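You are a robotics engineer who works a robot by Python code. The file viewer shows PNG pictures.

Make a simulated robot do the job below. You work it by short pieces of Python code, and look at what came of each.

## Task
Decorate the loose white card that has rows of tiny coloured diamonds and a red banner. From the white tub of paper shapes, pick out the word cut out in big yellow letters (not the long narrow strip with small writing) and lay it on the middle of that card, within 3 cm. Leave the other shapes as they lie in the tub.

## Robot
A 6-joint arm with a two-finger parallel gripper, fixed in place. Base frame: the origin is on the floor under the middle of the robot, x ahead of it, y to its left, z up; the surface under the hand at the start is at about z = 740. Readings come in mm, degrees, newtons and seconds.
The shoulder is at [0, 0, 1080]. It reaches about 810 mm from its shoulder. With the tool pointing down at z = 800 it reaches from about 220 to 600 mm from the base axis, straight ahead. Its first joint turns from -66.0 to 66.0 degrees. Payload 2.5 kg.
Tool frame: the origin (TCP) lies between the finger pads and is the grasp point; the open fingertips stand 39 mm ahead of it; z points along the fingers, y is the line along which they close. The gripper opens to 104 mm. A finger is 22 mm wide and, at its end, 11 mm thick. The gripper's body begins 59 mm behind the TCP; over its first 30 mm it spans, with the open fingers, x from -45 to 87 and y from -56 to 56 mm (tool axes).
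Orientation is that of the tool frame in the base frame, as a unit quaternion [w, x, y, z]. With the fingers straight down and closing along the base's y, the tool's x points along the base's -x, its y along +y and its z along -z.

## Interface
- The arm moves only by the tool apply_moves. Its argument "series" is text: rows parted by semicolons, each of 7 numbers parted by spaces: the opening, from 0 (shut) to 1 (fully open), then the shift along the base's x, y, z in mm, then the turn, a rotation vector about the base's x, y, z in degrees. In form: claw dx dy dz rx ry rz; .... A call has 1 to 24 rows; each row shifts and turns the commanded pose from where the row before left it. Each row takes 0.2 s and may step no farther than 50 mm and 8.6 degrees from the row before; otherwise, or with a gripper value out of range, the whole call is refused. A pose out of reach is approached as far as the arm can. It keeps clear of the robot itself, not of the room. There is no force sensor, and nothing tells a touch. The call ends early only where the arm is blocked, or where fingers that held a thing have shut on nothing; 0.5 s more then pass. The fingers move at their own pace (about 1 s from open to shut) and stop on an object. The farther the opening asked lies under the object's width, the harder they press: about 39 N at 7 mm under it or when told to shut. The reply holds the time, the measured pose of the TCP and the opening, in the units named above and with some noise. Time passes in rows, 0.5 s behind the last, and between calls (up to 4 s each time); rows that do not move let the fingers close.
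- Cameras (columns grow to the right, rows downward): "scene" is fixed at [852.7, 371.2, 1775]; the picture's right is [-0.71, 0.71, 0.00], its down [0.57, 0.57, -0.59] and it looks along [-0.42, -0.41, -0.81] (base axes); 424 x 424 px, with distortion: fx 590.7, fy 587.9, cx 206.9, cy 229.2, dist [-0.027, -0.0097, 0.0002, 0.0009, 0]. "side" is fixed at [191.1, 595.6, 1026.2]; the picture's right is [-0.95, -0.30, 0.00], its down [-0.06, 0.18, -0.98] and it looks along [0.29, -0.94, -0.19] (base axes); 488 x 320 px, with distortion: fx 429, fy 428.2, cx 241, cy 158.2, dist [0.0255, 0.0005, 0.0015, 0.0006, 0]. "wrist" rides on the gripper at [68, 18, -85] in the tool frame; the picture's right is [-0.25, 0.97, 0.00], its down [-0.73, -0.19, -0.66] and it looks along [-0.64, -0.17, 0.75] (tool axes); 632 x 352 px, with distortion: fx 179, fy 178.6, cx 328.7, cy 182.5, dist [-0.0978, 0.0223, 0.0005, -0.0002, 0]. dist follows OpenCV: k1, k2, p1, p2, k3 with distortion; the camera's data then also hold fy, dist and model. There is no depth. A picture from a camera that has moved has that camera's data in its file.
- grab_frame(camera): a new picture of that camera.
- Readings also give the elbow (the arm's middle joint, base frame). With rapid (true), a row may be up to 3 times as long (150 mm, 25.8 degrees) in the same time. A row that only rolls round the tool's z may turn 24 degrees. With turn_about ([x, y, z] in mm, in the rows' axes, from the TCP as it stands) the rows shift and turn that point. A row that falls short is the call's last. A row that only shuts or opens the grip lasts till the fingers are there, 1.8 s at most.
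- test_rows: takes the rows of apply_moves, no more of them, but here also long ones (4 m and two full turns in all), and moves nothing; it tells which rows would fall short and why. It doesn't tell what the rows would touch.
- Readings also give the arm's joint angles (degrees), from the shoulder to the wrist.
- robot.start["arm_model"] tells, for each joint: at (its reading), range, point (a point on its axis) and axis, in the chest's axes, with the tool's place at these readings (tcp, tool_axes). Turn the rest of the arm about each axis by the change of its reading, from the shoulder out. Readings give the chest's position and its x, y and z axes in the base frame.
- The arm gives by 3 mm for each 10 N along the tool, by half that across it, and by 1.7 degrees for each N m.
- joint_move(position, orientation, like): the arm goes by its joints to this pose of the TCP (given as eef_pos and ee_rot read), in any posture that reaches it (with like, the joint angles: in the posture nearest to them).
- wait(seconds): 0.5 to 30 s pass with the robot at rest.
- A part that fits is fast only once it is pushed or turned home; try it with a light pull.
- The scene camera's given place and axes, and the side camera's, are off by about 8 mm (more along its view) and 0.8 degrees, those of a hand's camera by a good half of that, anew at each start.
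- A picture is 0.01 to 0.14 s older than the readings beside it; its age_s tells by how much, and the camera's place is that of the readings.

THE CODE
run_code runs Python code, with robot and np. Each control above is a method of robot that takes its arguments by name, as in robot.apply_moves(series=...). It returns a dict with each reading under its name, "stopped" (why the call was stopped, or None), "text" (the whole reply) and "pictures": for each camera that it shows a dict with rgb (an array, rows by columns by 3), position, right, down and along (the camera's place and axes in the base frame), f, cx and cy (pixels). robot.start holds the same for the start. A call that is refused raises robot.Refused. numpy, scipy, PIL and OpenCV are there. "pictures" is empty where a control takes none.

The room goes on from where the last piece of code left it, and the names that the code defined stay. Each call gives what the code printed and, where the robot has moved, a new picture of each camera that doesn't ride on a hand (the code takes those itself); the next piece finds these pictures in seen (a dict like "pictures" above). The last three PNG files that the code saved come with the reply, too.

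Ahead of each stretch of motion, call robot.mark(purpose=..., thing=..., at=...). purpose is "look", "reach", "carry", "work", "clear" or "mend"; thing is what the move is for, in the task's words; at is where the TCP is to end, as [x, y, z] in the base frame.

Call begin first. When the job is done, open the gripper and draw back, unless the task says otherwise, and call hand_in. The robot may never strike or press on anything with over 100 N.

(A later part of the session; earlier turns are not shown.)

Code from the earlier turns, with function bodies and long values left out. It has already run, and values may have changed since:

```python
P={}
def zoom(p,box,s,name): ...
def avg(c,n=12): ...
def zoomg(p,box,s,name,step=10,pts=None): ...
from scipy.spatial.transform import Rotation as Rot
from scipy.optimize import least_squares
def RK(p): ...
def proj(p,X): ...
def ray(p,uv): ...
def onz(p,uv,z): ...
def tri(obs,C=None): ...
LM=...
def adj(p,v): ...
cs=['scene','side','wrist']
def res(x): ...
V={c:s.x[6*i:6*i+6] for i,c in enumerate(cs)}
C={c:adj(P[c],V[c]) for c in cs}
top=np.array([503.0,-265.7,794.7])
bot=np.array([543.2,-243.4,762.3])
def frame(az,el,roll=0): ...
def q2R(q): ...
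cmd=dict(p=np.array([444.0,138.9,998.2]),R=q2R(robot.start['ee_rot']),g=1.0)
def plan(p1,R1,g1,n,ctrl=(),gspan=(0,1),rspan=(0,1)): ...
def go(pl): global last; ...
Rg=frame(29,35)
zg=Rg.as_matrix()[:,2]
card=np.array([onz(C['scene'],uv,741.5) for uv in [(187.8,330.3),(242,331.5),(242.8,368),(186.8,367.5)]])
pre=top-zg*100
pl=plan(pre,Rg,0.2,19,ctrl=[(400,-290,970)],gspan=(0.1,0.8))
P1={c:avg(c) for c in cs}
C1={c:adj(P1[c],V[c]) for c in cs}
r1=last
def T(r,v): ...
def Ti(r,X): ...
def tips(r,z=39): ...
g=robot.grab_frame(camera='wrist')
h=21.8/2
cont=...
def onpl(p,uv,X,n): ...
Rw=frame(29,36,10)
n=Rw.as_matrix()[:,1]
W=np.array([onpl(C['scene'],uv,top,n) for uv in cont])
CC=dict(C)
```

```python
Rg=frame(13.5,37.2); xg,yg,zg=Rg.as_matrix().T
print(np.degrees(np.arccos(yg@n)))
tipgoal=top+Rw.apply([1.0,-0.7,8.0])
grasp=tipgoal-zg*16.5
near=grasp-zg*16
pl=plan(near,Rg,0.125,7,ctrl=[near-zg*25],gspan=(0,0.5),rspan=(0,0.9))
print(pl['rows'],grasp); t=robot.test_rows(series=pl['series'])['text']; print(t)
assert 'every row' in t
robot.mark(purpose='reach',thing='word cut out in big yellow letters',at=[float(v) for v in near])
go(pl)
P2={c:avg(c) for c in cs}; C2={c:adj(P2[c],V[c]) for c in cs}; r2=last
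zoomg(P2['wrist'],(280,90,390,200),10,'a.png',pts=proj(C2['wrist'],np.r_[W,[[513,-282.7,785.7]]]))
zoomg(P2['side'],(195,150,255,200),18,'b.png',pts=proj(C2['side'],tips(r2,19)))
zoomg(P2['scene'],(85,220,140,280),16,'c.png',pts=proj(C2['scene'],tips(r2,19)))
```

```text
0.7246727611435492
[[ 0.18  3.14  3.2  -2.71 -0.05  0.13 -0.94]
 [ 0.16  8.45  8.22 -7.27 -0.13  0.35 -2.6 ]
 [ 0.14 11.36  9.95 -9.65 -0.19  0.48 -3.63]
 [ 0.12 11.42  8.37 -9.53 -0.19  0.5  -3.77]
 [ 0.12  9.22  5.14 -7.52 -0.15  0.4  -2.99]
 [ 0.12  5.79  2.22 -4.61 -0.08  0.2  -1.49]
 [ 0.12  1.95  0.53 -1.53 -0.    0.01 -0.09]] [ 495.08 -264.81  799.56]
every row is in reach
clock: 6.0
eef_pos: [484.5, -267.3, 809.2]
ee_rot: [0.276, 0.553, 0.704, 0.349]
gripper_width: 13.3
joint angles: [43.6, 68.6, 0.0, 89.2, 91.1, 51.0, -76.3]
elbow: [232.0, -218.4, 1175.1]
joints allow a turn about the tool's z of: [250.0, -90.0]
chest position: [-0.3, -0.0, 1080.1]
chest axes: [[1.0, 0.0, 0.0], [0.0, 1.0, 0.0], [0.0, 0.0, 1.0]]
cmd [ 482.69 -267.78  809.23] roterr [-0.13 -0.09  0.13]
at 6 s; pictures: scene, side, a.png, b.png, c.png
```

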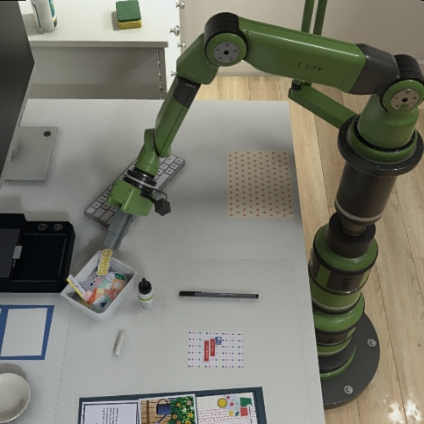

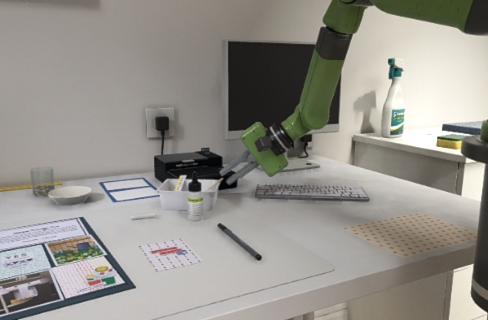

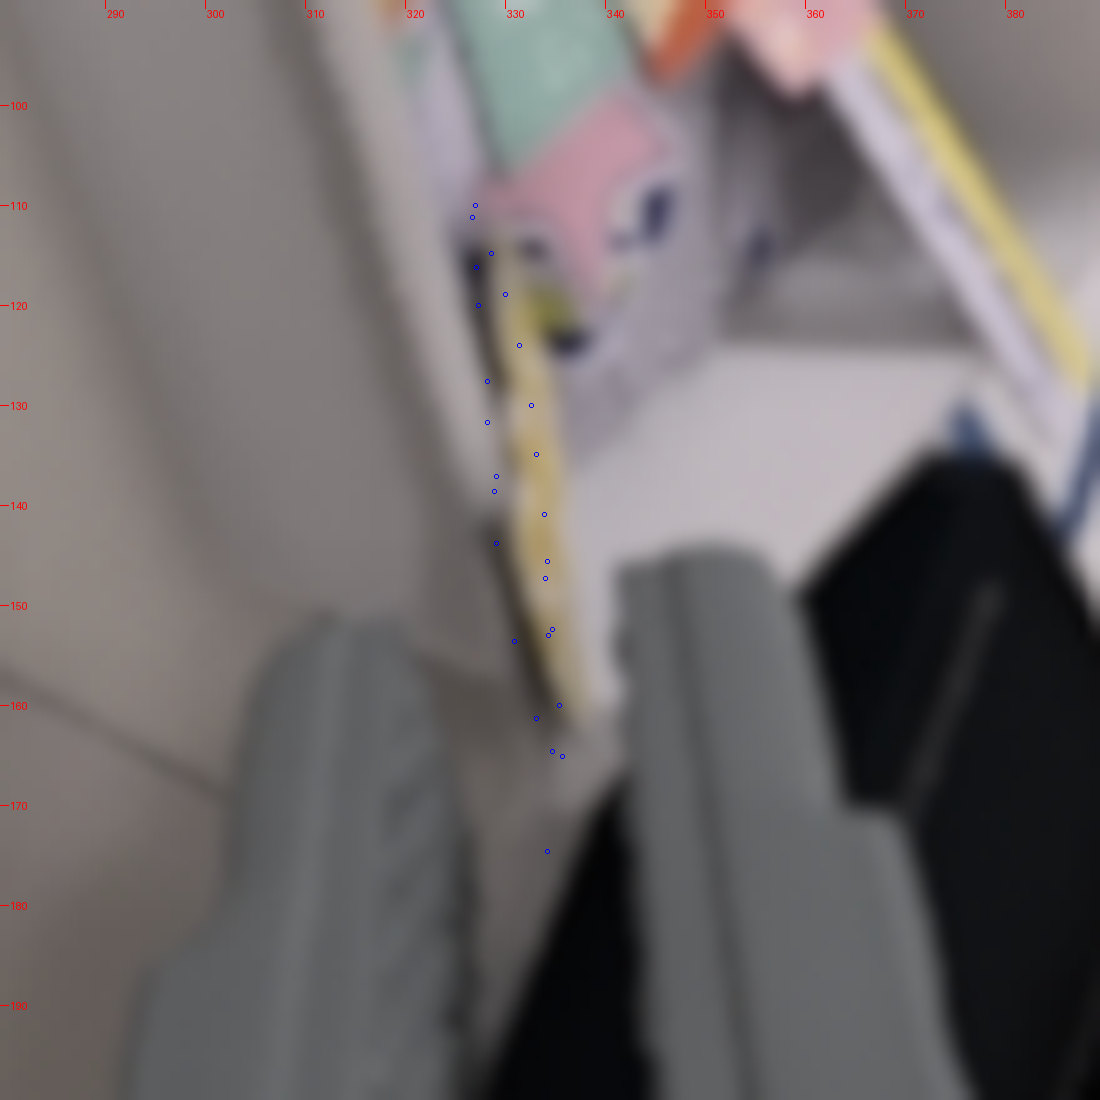

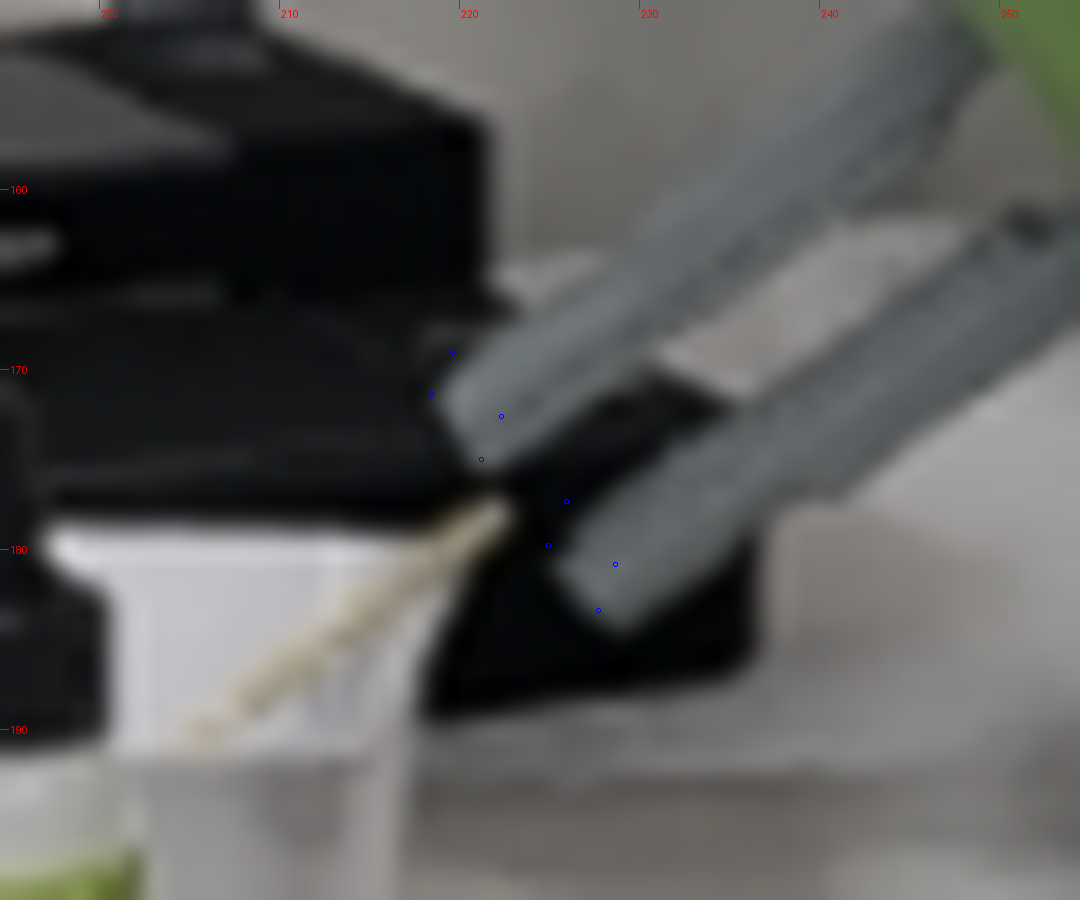

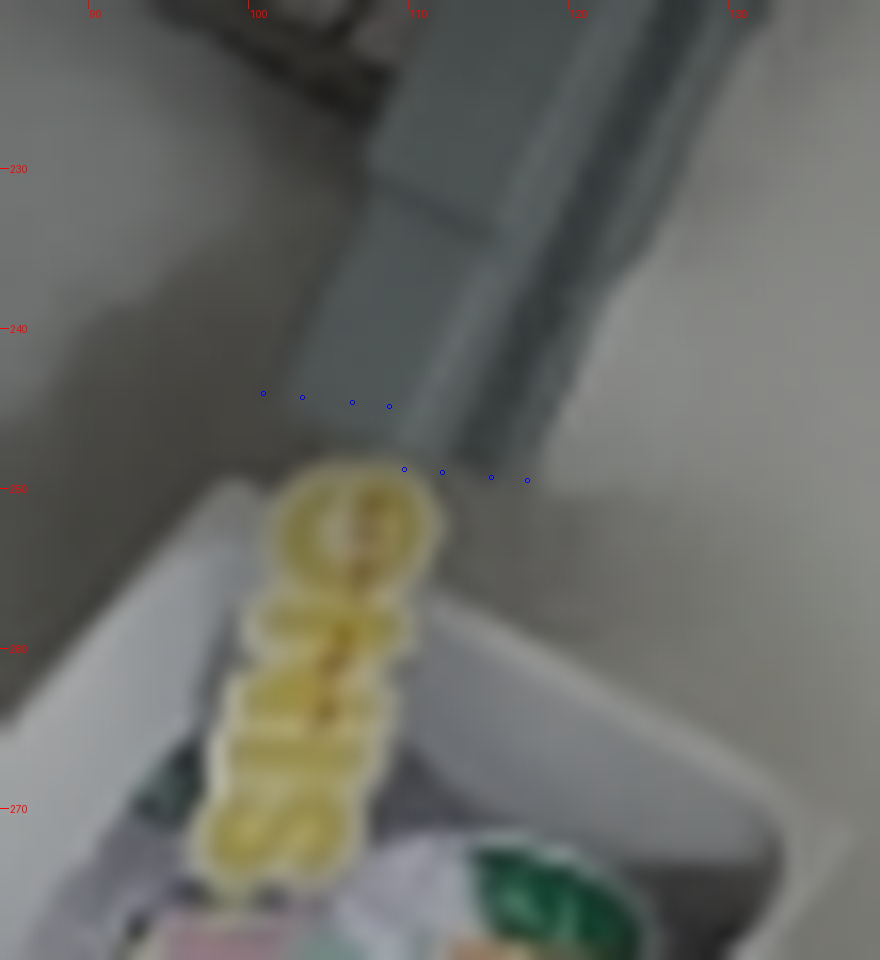

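```python
# settled tool pose from the wrist camera's place
R0=q2R(robot.start['ee_rot']); cam_t=R0.inv().apply(P['wrist']['position']-np.array([444.0,138.9,998.2])); camR=R0.inv()*Rot.from_matrix(RK(P['wrist'])[0].T); print(cam_t)
def toolpose(p,w):
    R=Rot.from_matrix(RK(p)[0].T)*camR.inv(); q=R.as_quat()
    return dict(eef_pos=p['position']-R.apply(cam_t),ee_rot=[q[3],*q[:3]],gripper_width=w)
s1=toolpose(P1['wrist'],21.8); s2=toolpose(P2['wrist'],13.3); print(s1,s2)
CC['w2']=C2['wrist']
for n_,o in {'up+x':dict(side=(221.3,175.8),w2=(340.8,146),scene=(112.3,248.2)),'low+x':dict(side=(225.3,180.8),w2=(320.3,151.2),scene=(115.3,248.7)),
 't1':dict(scene=(99.3,248.8),side=(220.5,179.3),w1=(331.5,134.8),w2=(335.5,173.5)),'sw':dict(LM['sw'],w1=(367.3,126.5),w2=(384.5,135))}.items():
    X,e=tri(o,CC); print(n_,X,e,Ti(s2,X))
print(Ti(s2,W))
# rim's outer top edge
for c,uv in [('scene',(112,256.3)),('scene',(120,261)),('scene',(130,266.7)),('w2',(310,90)),('w2',(318.5,117)),('w2',(325,138)),('w1',(326,90)),('w1',(327.5,103))]:
    print(c,Ti(s2,onz(CC[c],uv,785.3)))
im=P2['wrist']['rgb'].astype(float); im=np.clip((im-70)*2.2,0,255).astype(np.uint8)
zoomg(im,(250,0,420,200),6,'a.png')
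```

```text
[ 68.73  17.16 -85.3 ]
{'eef_pos': array([ 432.07, -306.97,  850.62]), 'ee_rot': [np.float64(0.2330199052618725), np.float64(0.4500561030471124), np.float64(0.7645429258641873), np.float64(0.39827797123720377)], 'gripper_width': 21.8} {'eef_pos': array([ 483.86, -268.56,  809.91]), 'ee_rot': [np.float64(0.2755066898157131), np.float64(0.5531197929659889), np.float64(0.704263149058492), np.float64(0.3495253572693498)], 'gripper_width': 13.3}
up+x [ 500.47 -251.58  804.01] {'side': array([-0.1 , -1.17]), 'w2': array([-0.27,  0.08]), 'scene': array([-0.02,  0.68])} [12.58  7.48 19.62]
low+x [ 492.78 -254.12  792.78] {'side': array([-0.34, -1.15]), 'w2': array([-0.35,  0.06]), 'scene': array([-0.15,  0.49])} [11.95 -6.34 19.96]
t1 [ 513.83 -282.38  785.92] {'scene': array([-0.63,  0.22]), 'side': array([-0.16, -0.41]), 'w1': array([ 0.34, -0.57]), 'w2': array([-0.49,  0.4 ])} [-20.48  -3.53  35.11]
sw [ 592.56 -270.7   792.54] {'scene': array([ 0.46, -0.01]), 'side': array([-0.24,  0.09]), 'wrist': array([ 0.48, -0.3 ]), 'w1': array([1.53, 0.11]), 'w2': array([-0.85,  0.39])} [-27.74  49.6   94.3 ]
[[ -9.91  -0.62  39.17]
 [-10.23  -0.62  32.58]
 [ -6.29  -0.56  27.79]
 [ -0.6   -0.47  23.97]
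 [  6.12  -0.36  23.69]
 [ 11.53  -0.28  27.82]
 [ 12.26  -0.27  34.17]
 [ 11.61  -0.28  37.83]
 [ 14.46  -0.24  40.93]
 [ 14.78  -0.24  47.48]
 [ 17.85  -0.2   54.94]
 [ 18.58  -0.19  61.3 ]
 [ 20.37  -0.16  68.25]
 [ 19.67  -0.18  73.3 ]
 [ 13.93  -0.27  77.02]
 [  8.37  -0.36  81.12]
 [  2.69  -0.44  82.56]
 [ -2.09  -0.52  79.28]
 [ -3.9   -0.54  72.28]
 [ -6.74  -0.58  65.77]
 [ -7.32  -0.59  58.17]
 [ -6.08  -0.57  53.07]
 [ -8.41  -0.6   48.56]
 [ -6.3   -0.57  44.18]]
scene [13.19 -4.04 35.38]
scene [33.78 -3.55 35.98]
scene [58.93 -3.15 36.46]
w2 [46.2  -3.46 36.08]
w2 [28.42 -3.29 36.34]
w2 [12.3  -3.19 36.51]
w1 [25.74 -5.39 33.57]
w1 [13.05 -5.12 33.97]
at 6 s; pictures: a.png
```

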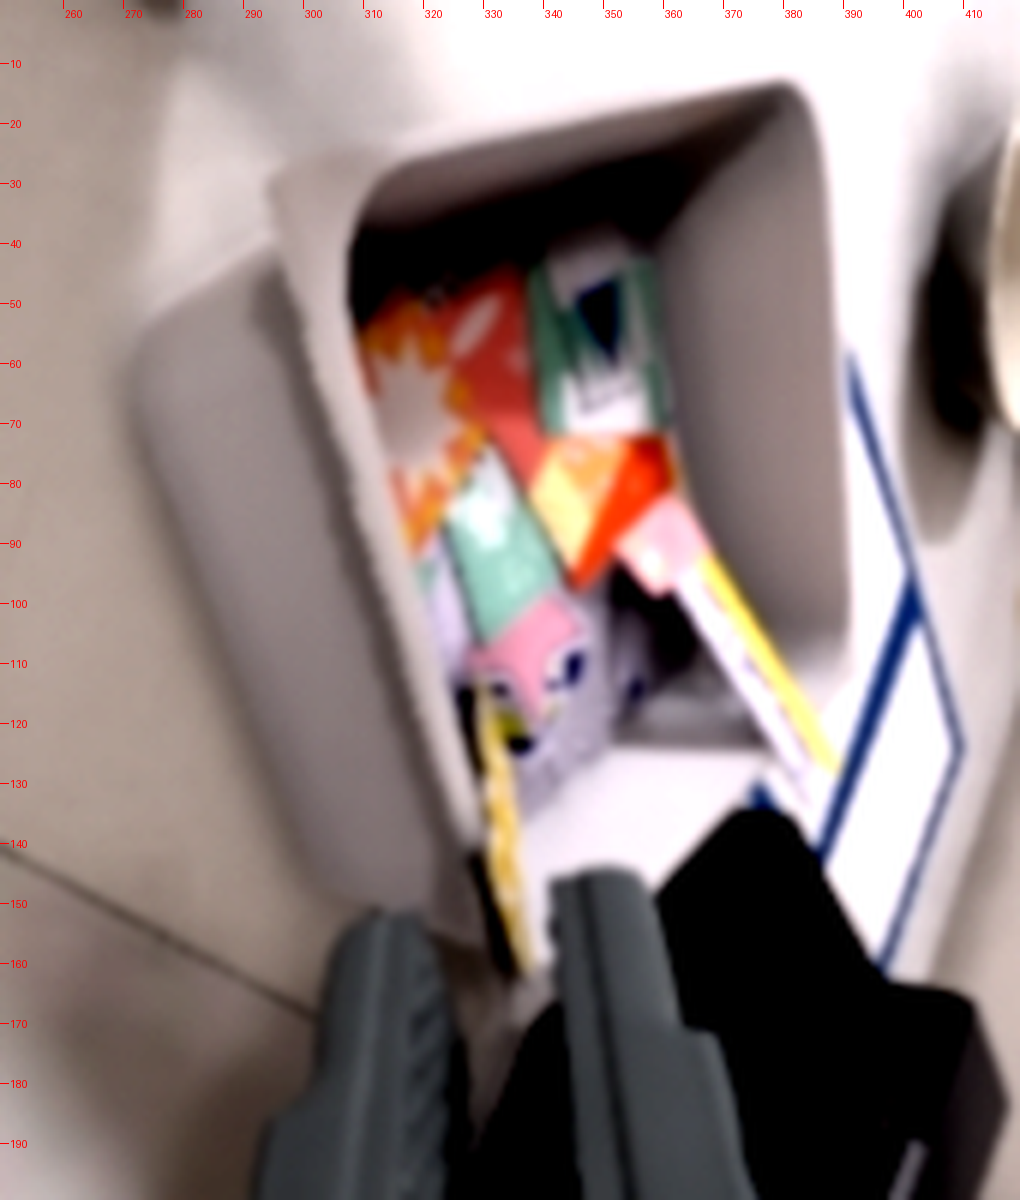

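```python
grasp=cmd['p']+zg*15.3+xg*0.7
pl=plan(grasp,Rg,0.125,4)
pl['series']+='; 0.125 0 0 0 0 0 0; 0 0 0 0 0 0 0'; pl['g']=0.0
robot.mark(purpose='reach',thing='word cut out in big yellow letters',at=[float(v) for v in grasp])
go(pl)
P3={c:avg(c) for c in cs}; C3={c:adj(P3[c],V[c]) for c in cs}; r3=last
s3=toolpose(P3['wrist'],r3['gripper_width']); print(s3)
zoomg(P3['wrist'],(280,90,390,200),10,'a.png')
zoomg(P3['side'],(195,150,255,200),18,'b.png')
zoomg(P3['scene'],(55,230,145,330),11,'c.png',pts=cont)
```

```text
clock: 7.9
eef_pos: [495.5, -263.0, 801.9]
ee_rot: [0.277, 0.551, 0.705, 0.35]
gripper_width: 0.9
joint angles: [42.3, 70.5, 0.0, 86.6, 91.8, 50.4, -75.4]
elbow: [236.1, -218.7, 1163.3]
joints allow a turn about the tool's z of: [240.0, -90.0]
chest position: [-0.3, -0.0, 1080.1]
chest axes: [[1.0, 0.0, 0.0], [0.0, 1.0, 0.0], [0.0, 0.0, 1.0]]
cmd [ 494.37 -264.26  799.98] roterr [-0.22 -0.28  0.34]
{'eef_pos': array([ 495.13, -264.88,  800.39]), 'ee_rot': [np.float64(0.27482103983088074), np.float64(0.5520251964943717), np.float64(0.7045735481080041), np.float64(0.3511661911518844)], 'gripper_width': 0.9}
at 8 s; pictures: scene, side, a.png, b.png, c.png
```

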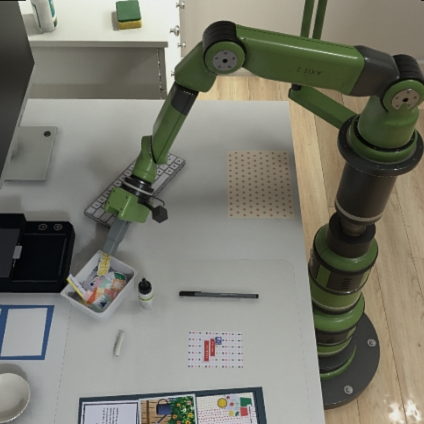

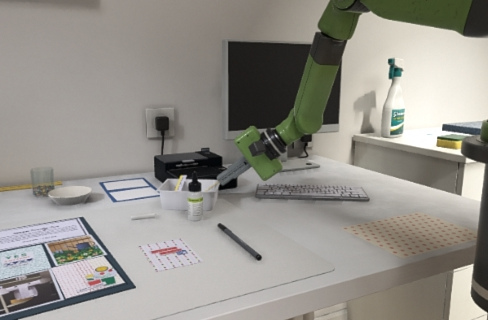

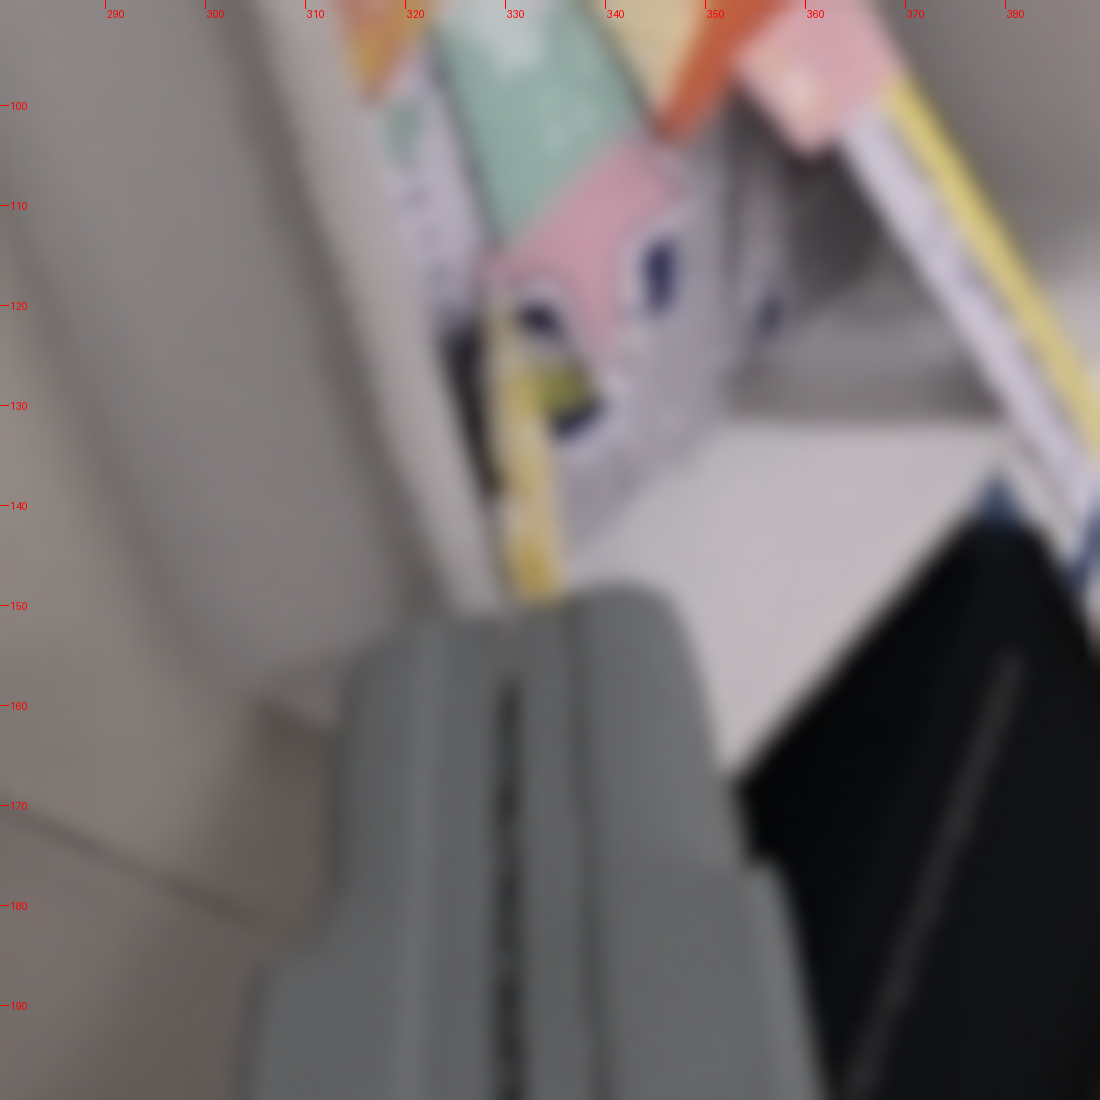

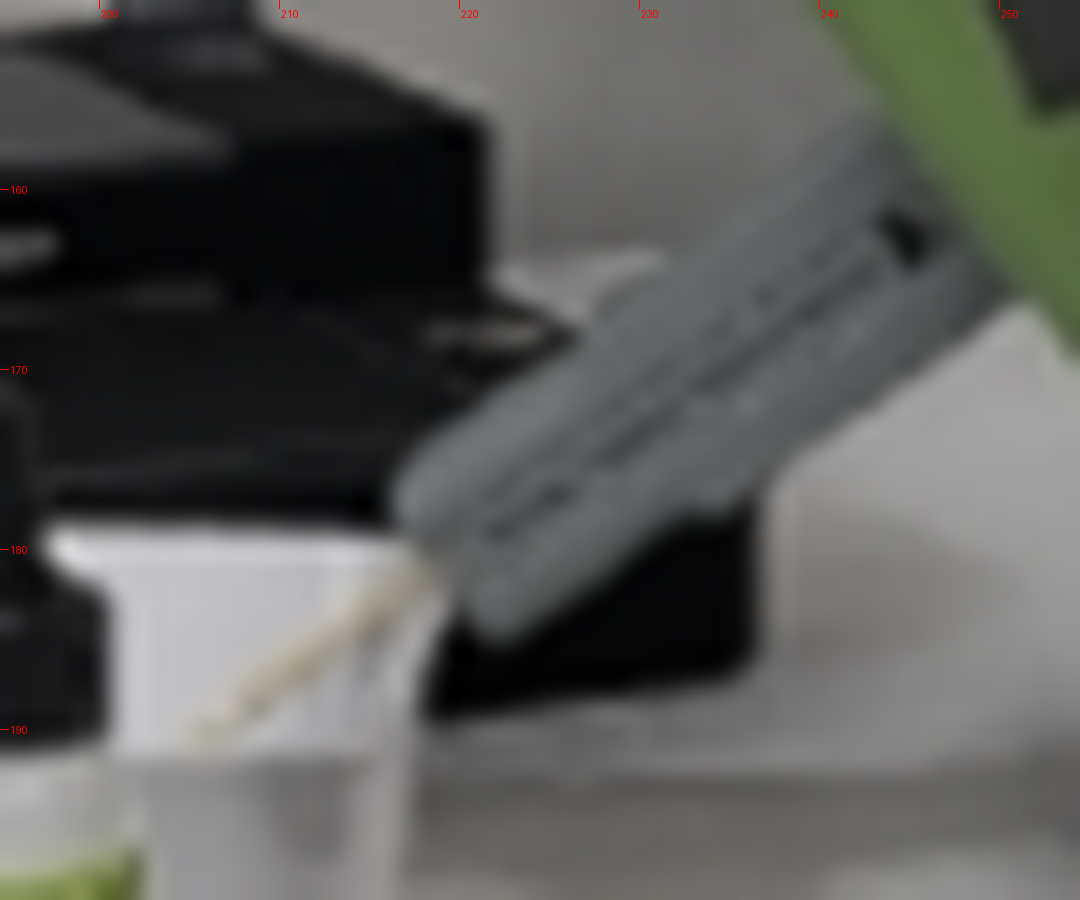

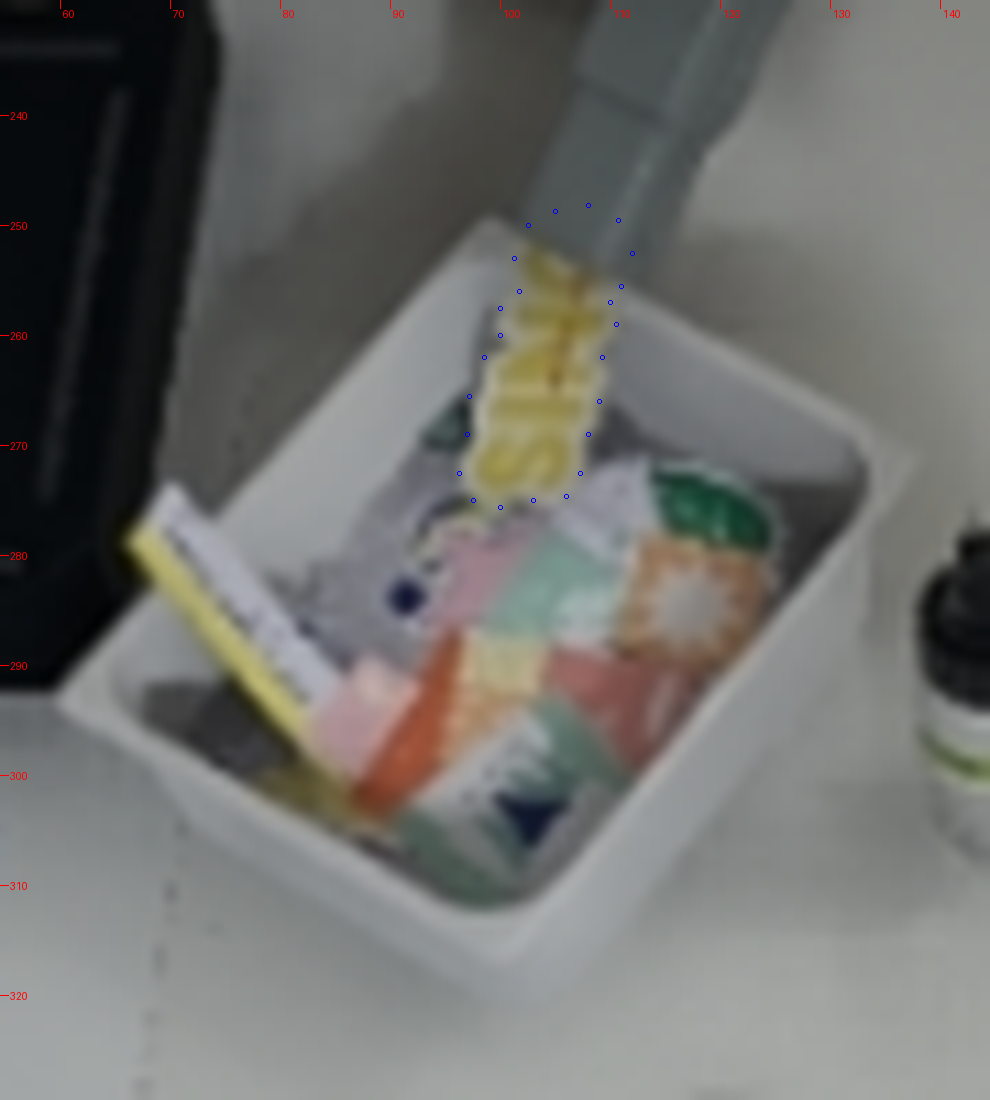

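```python
cc=card.mean(0)
up=cmd['p']+np.array([-22,5,65])
pl=plan(up,frame(15,36.5),0.0,7,ctrl=[cmd['p']+[-8,-3,30]])
t=robot.test_rows(series=pl['series'])['text']; print(t); assert 'every row' in t
robot.mark(purpose='carry',thing='word cut out in big yellow letters',at=[float(v) for v in up])
go(pl)
P4={c:avg(c) for c in cs}; C4={c:adj(P4[c],V[c]) for c in cs}; r4=last
s4=toolpose(P4['wrist'],r4['gripper_width'])
Wt=Ti(s3,W)+[0,0,-0.7]; print(Wt.mean(0))
zoomg(P4['wrist'],(230,50,410,200),6,'a.png')
zoomg(P4['side'],(170,120,270,215),10,'b.png',pts=proj(C4['side'],T(s4,Wt)))
zoomg(P4['scene'],(55,205,145,330),9,'c.png',pts=proj(C4['scene'],T(s4,Wt)))
```

```text
every row is in reach
clock: 9.7
eef_pos: [474.2, -260.5, 864.7]
ee_rot: [0.272, 0.542, 0.711, 0.355]
gripper_width: 0.9
joint angles: [44.2, 59.4, 0.0, 96.2, 86.6, 51.8, -73.1]
elbow: [215.4, -206.6, 1222.8]
joints allow a turn about the tool's z of: [240.0, -100.0]
chest position: [-0.3, -0.0, 1080.1]
chest axes: [[1.0, 0.0, 0.0], [0.0, 1.0, 0.0], [0.0, 0.0, 1.0]]
cmd [ 472.37 -259.26  864.98] roterr [-0.2   0.31  0.31]
[ 3.28 -0.03 36.45]
at 10 s; pictures: scene, side, a.png, b.png, c.png
```

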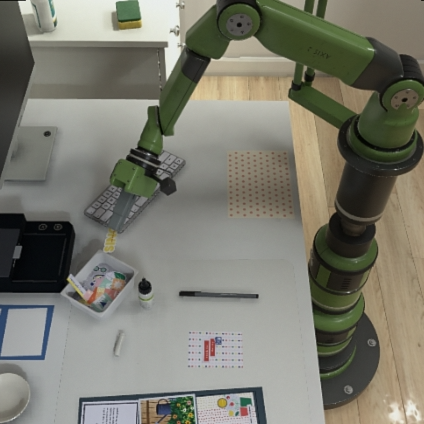

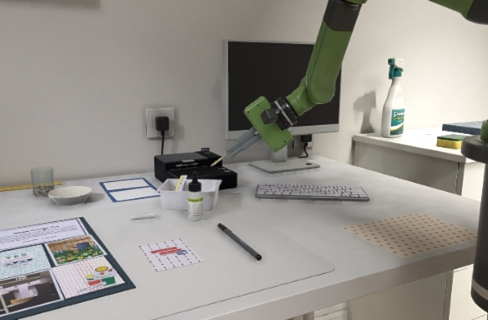

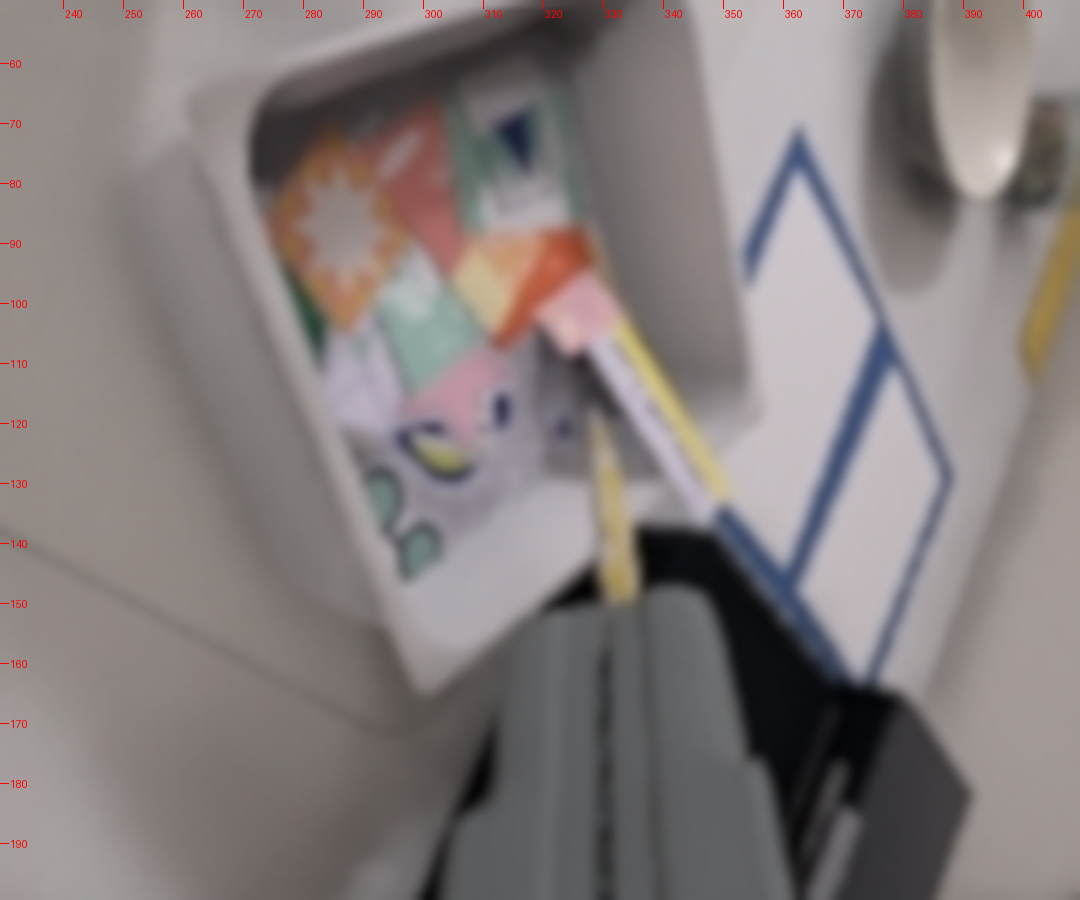

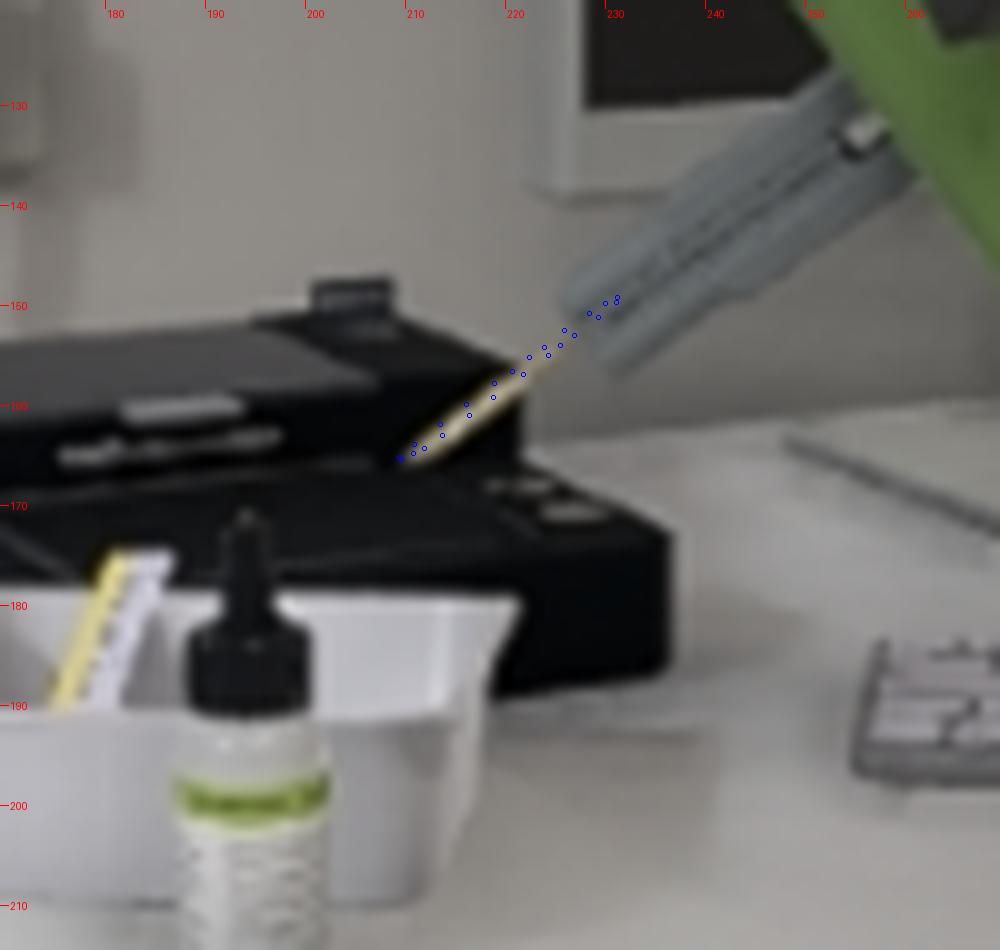

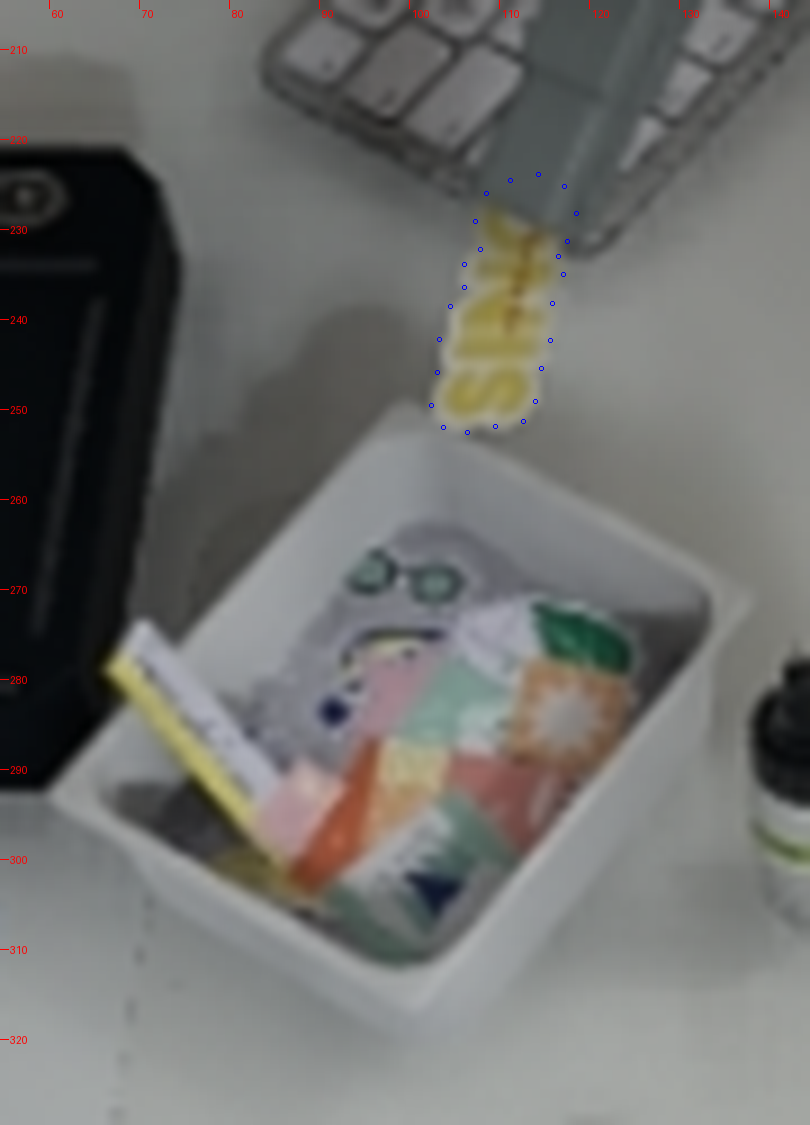

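```python
Rword=frame(44.6,34); Rp=Rword*Rot.from_euler('y',-12.3,degrees=True)
u=np.array([np.cos(np.radians(44.6)),np.sin(np.radians(44.6)),0])
ax=np.array([np.sin(np.radians(12.3)),0,np.cos(np.radians(12.3))]); print(Rp.apply(ax))
far_t=Wt.mean(0)+ax*((Wt-Wt.mean(0))@ax).max(); print(far_t)
place=cc+u*29+[0,0,1.5]-Rp.apply(far_t); print(place)
body=np.array([[x,y,z] for x in(-45,45) for y in(-56,) for z in(-59,-110)]); print(place+Rp.apply(body))
print('pen',onz(C['scene'],(179,293),746),onz(C['scene'],(258,296),746))
above=place+[0,0,12]
pl=plan(above,Rp,0.0,16,ctrl=[(430,-230,925),(445,-20,930),above+[0,0,50]],rspan=(0,0.85))
print(pl['rows']); print(robot.test_rows(series=pl['series'])['text'])
R=cmd['R']
for row,p in zip(pl['rows'],pl['path']):
    R=Rot.from_rotvec(row[4:],degrees=True)*R; w=p+R.apply(Wt); print(p,w[:,2].min().round(),np.linalg.norm(w[:,:2]-[514,-137],axis=1).min().round())
```

```text
[ 0.59  0.58 -0.56]
[ 9.5  -0.03 64.96]
[466.82  10.3  779.65]
[[426.88 -73.18 770.82]
 [389.84 -94.45 798.68]
 [376.45   0.59 760.1 ]
 [339.41 -20.68 787.96]]
pen [ 453.59 -110.38  746.  ] [346.5    5.39 746.  ]
[[  0.    -1.6    1.22   2.28  -0.07  -0.08   0.26]
 [  0.    -4.37   4.72   6.38  -0.19  -0.22   0.76]
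 [  0.    -5.99  10.78   9.15  -0.31  -0.36   1.23]
 [  0.    -6.11  19.38   9.87  -0.41  -0.48   1.63]
 [  0.    -4.77  28.88   8.1   -0.49  -0.57   1.94]
 [  0.    -2.44  36.69   3.91  -0.54  -0.63   2.15]
 [  0.     0.2   40.47  -2.07  -0.57  -0.66   2.24]
 [  0.     2.47  39.13  -8.65  -0.56  -0.65   2.22]
 [  0.     3.88  33.26 -14.42  -0.53  -0.61   2.08]
 [  0.     4.26  24.76 -18.18  -0.46  -0.53   1.83]
 [  0.     3.75  15.97 -19.27  -0.37  -0.43   1.48]
 [  0.     2.72   8.75 -17.79  -0.27  -0.31   1.05]
 [  0.     1.58   3.92 -14.47  -0.14  -0.17   0.57]
 [  0.     0.68   1.33 -10.26  -0.02  -0.03   0.09]
 [  0.     0.17   0.28  -5.97  -0.    -0.     0.  ]
 [  0.     0.01   0.02  -1.94  -0.    -0.     0.  ]]
every row is in reach
[ 470.78 -258.04  867.26] 828.0 91.0
[ 466.41 -253.31  873.63] 834.0 86.0
[ 460.42 -242.53  882.78] 843.0 76.0
[ 454.31 -223.16  892.66] 854.0 58.0
[ 449.54 -194.28  900.76] 862.0 36.0
[ 447.11 -157.59  904.67] 866.0 17.0
[ 447.31 -117.12  902.6 ] 865.0 38.0
[449.78 -77.99 893.95] 856.0 71.0
[453.66 -44.73 879.53] 842.0 98.0
[457.91 -19.97 861.35] 824.0 120.0
[461.66  -3.99 842.09] 805.0 135.0
[464.38   4.76 824.3 ] 787.0 143.0
[465.96   8.68 809.83] 773.0 146.0
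[466.63  10.   799.56] 763.0 148.0
[466.81  10.28 793.59] 757.0 148.0
[466.82  10.3  791.65] 755.0 148.0
at 10 s; pictures: scene, side
```

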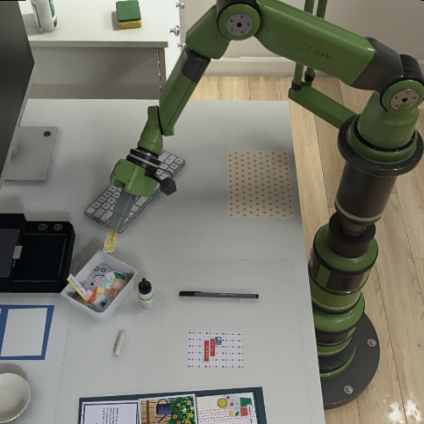

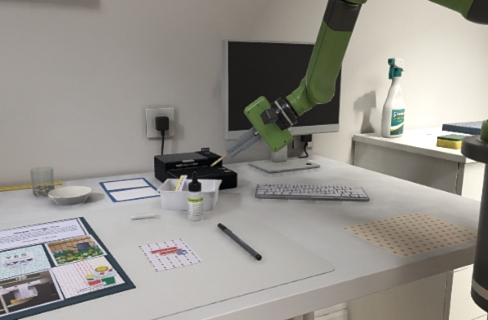

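```python
robot.mark(purpose='carry',thing='word cut out in big yellow letters',at=[float(v) for v in above])
go(pl)
P5={c:avg(c) for c in cs}; C5={c:adj(P5[c],V[c]) for c in cs}; r5=last
s5=toolpose(P5['wrist'],r5['gripper_width']); print(s5['eef_pos'],T(s5,Wt)[:,2].min())
LX=np.array([tri(LM[k],C)[0] for k in 'ABCD'])
zoomg(P5['wrist'],(200,20,400,230),5,'a.png',pts=proj(C5['wrist'],LX))
zoomg(P5['side'],(130,160,290,285),7,'b.png',pts=proj(C5['side'],T(s5,Wt)))
zoomg(P5['scene'],(170,270,270,380),9,'c.png',pts=proj(C5['scene'],T(s5,Wt)))
```

```text
clock: 13.2
eef_pos: [467.2, 10.4, 791.4]
ee_rot: [0.269, 0.384, 0.792, 0.392]
gripper_width: 0.9
joint angles: [13.6, 68.3, 0.0, 115.8, 118.9, 70.3, -121.0]
elbow: [307.7, -75.6, 1178.7]
joints allow a turn about the tool's z of: [290.0, -50.0]
chest position: [-0.3, -0.0, 1080.1]
chest axes: [[1.0, 0.0, 0.0], [0.0, 1.0, 0.0], [0.0, 0.0, 1.0]]
cmd [466.82  10.3  791.65] roterr [-0.37 -0.06  0.04]
[467.44   9.98 790.12] 753.3753397105847
at 13 s; pictures: scene, side, a.png, b.png, c.png
```

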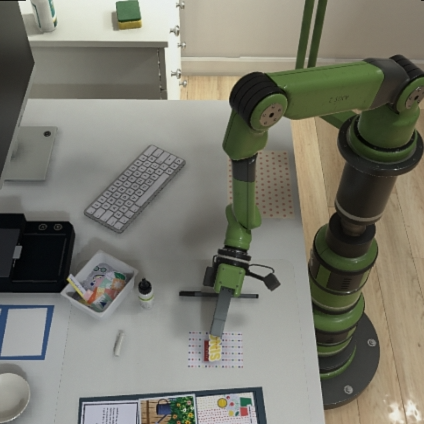

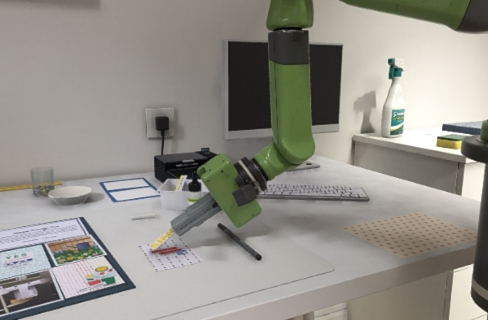

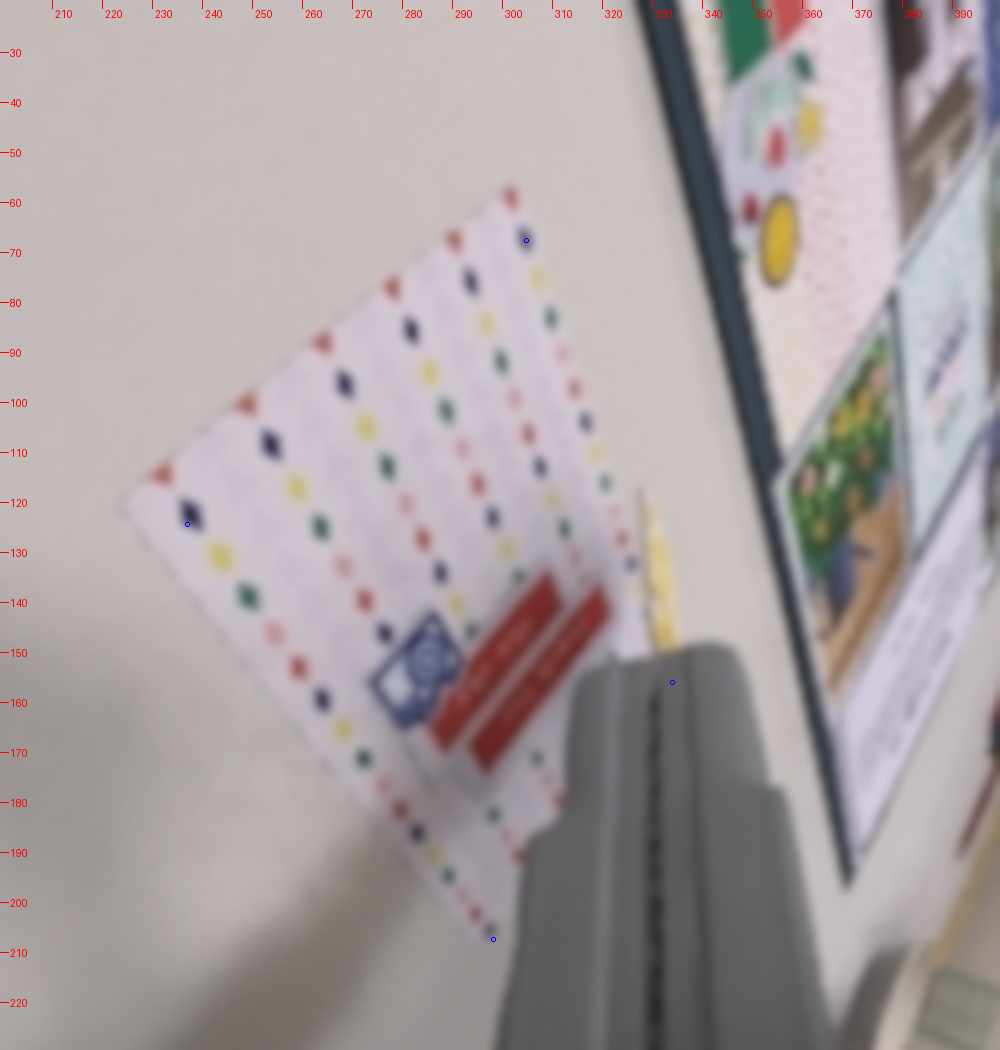

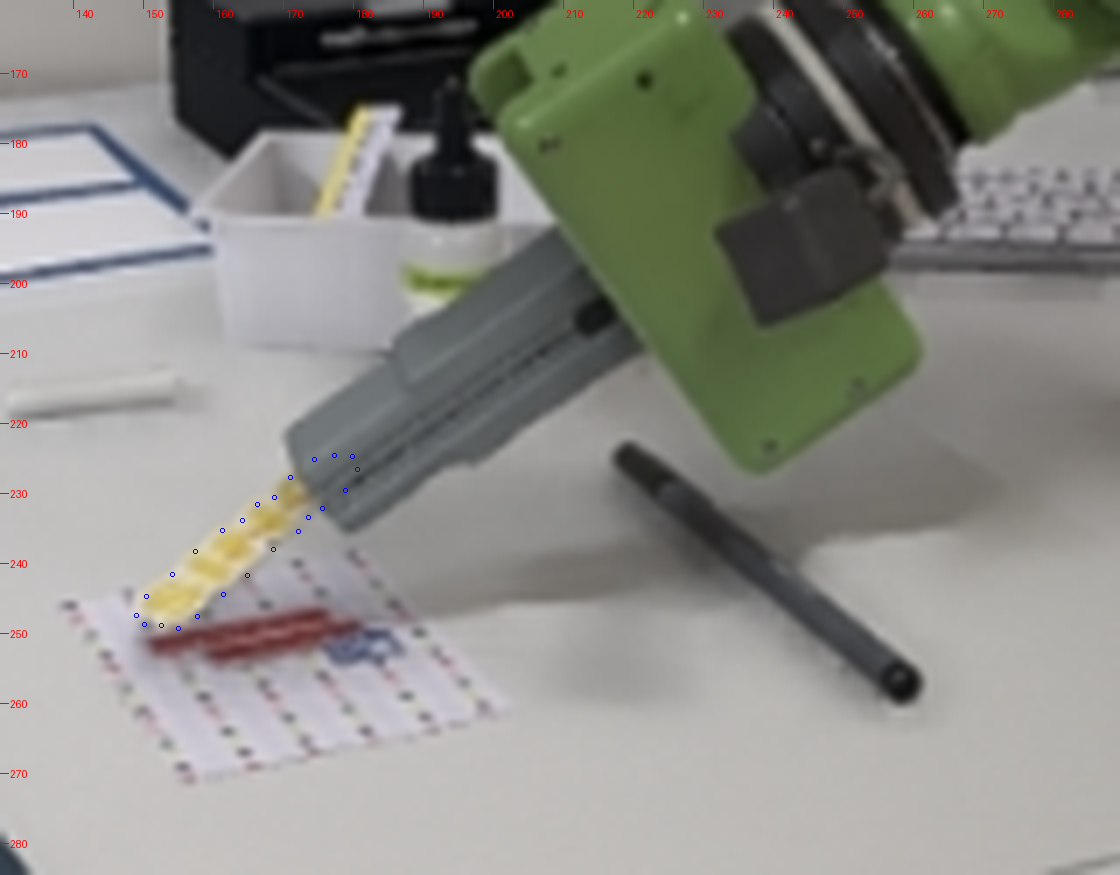

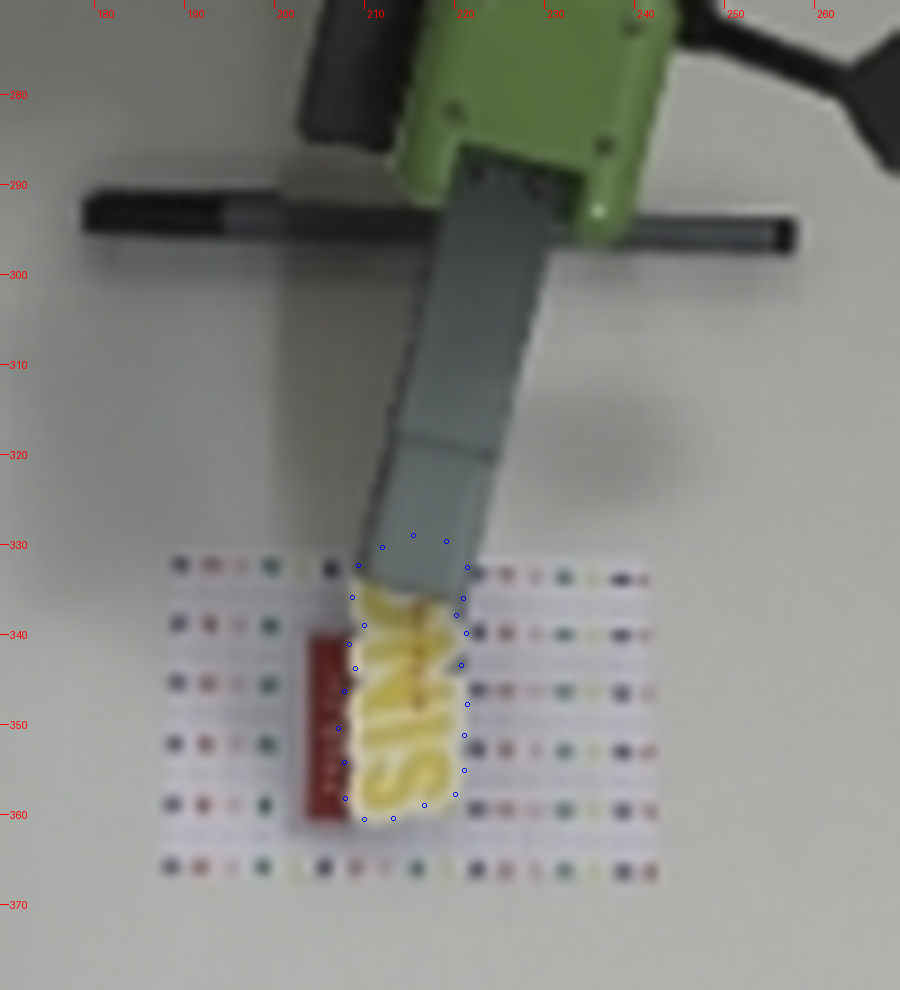

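```python
place=cmd['p']+[0,0,-11]
pl=plan(place,Rp,0.0,4)
robot.mark(purpose='carry',thing='word cut out in big yellow letters',at=[float(v) for v in place])
go(pl)
back=place-u*28+[0,0,2]
cmd['g']=0.25
pl=plan(back,Rp,0.25,6,ctrl=[place-u*16])
pl['series']='0.12 0 0 0 0 0 0; 0.19 0 0 0 0 0 0; '+pl['series']
print(robot.test_rows(series=pl['series'])['text'])
robot.mark(purpose='clear',thing='word cut out in big yellow letters',at=[float(v) for v in back])
go(pl)
P6={c:avg(c,6) for c in cs}; C6={c:adj(P6[c],V[c]) for c in cs}
zoomg(P6['wrist'],(200,20,400,230),5,'a.png')
zoomg(P6['side'],(130,160,290,285),7,'b.png')
zoomg(P6['scene'],(170,270,270,380),9,'c.png',pts=proj(C['scene'],cc))
```

```text
clock: 14.3
eef_pos: [467.1, 10.7, 780.4]
ee_rot: [0.268, 0.385, 0.791, 0.392]
gripper_width: 0.9
joint angles: [13.6, 70.3, 0.0, 114.4, 119.0, 70.9, -121.7]
elbow: [309.0, -73.8, 1164.8]
joints allow a turn about the tool's z of: [290.0, -50.0]
chest position: [-0.3, -0.0, 1080.1]
chest axes: [[1.0, 0.0, 0.0], [0.0, 1.0, 0.0], [0.0, 0.0, 1.0]]
cmd [466.82  10.3  780.65] roterr [-0.25  0.05 -0.05]
every row is in reach
clock: 16.9
eef_pos: [448.1, -10.2, 782.9]
ee_rot: [0.268, 0.385, 0.791, 0.392]
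gripper_width: 26.0
joint angles: [17.9, 69.8, 0.0, 117.6, 115.2, 73.0, -124.9]
elbow: [303.9, -98.8, 1169.0]
joints allow a turn about the tool's z of: [290.0, -40.0]
chest position: [-0.3, -0.0, 1080.1]
chest axes: [[1.0, 0.0, 0.0], [0.0, 1.0, 0.0], [0.0, 0.0, 1.0]]
cmd [446.88  -9.36 782.65] roterr [-0.25  0.05 -0.05]
at 17 s; pictures: scene, side, a.png, b.png, c.png
```

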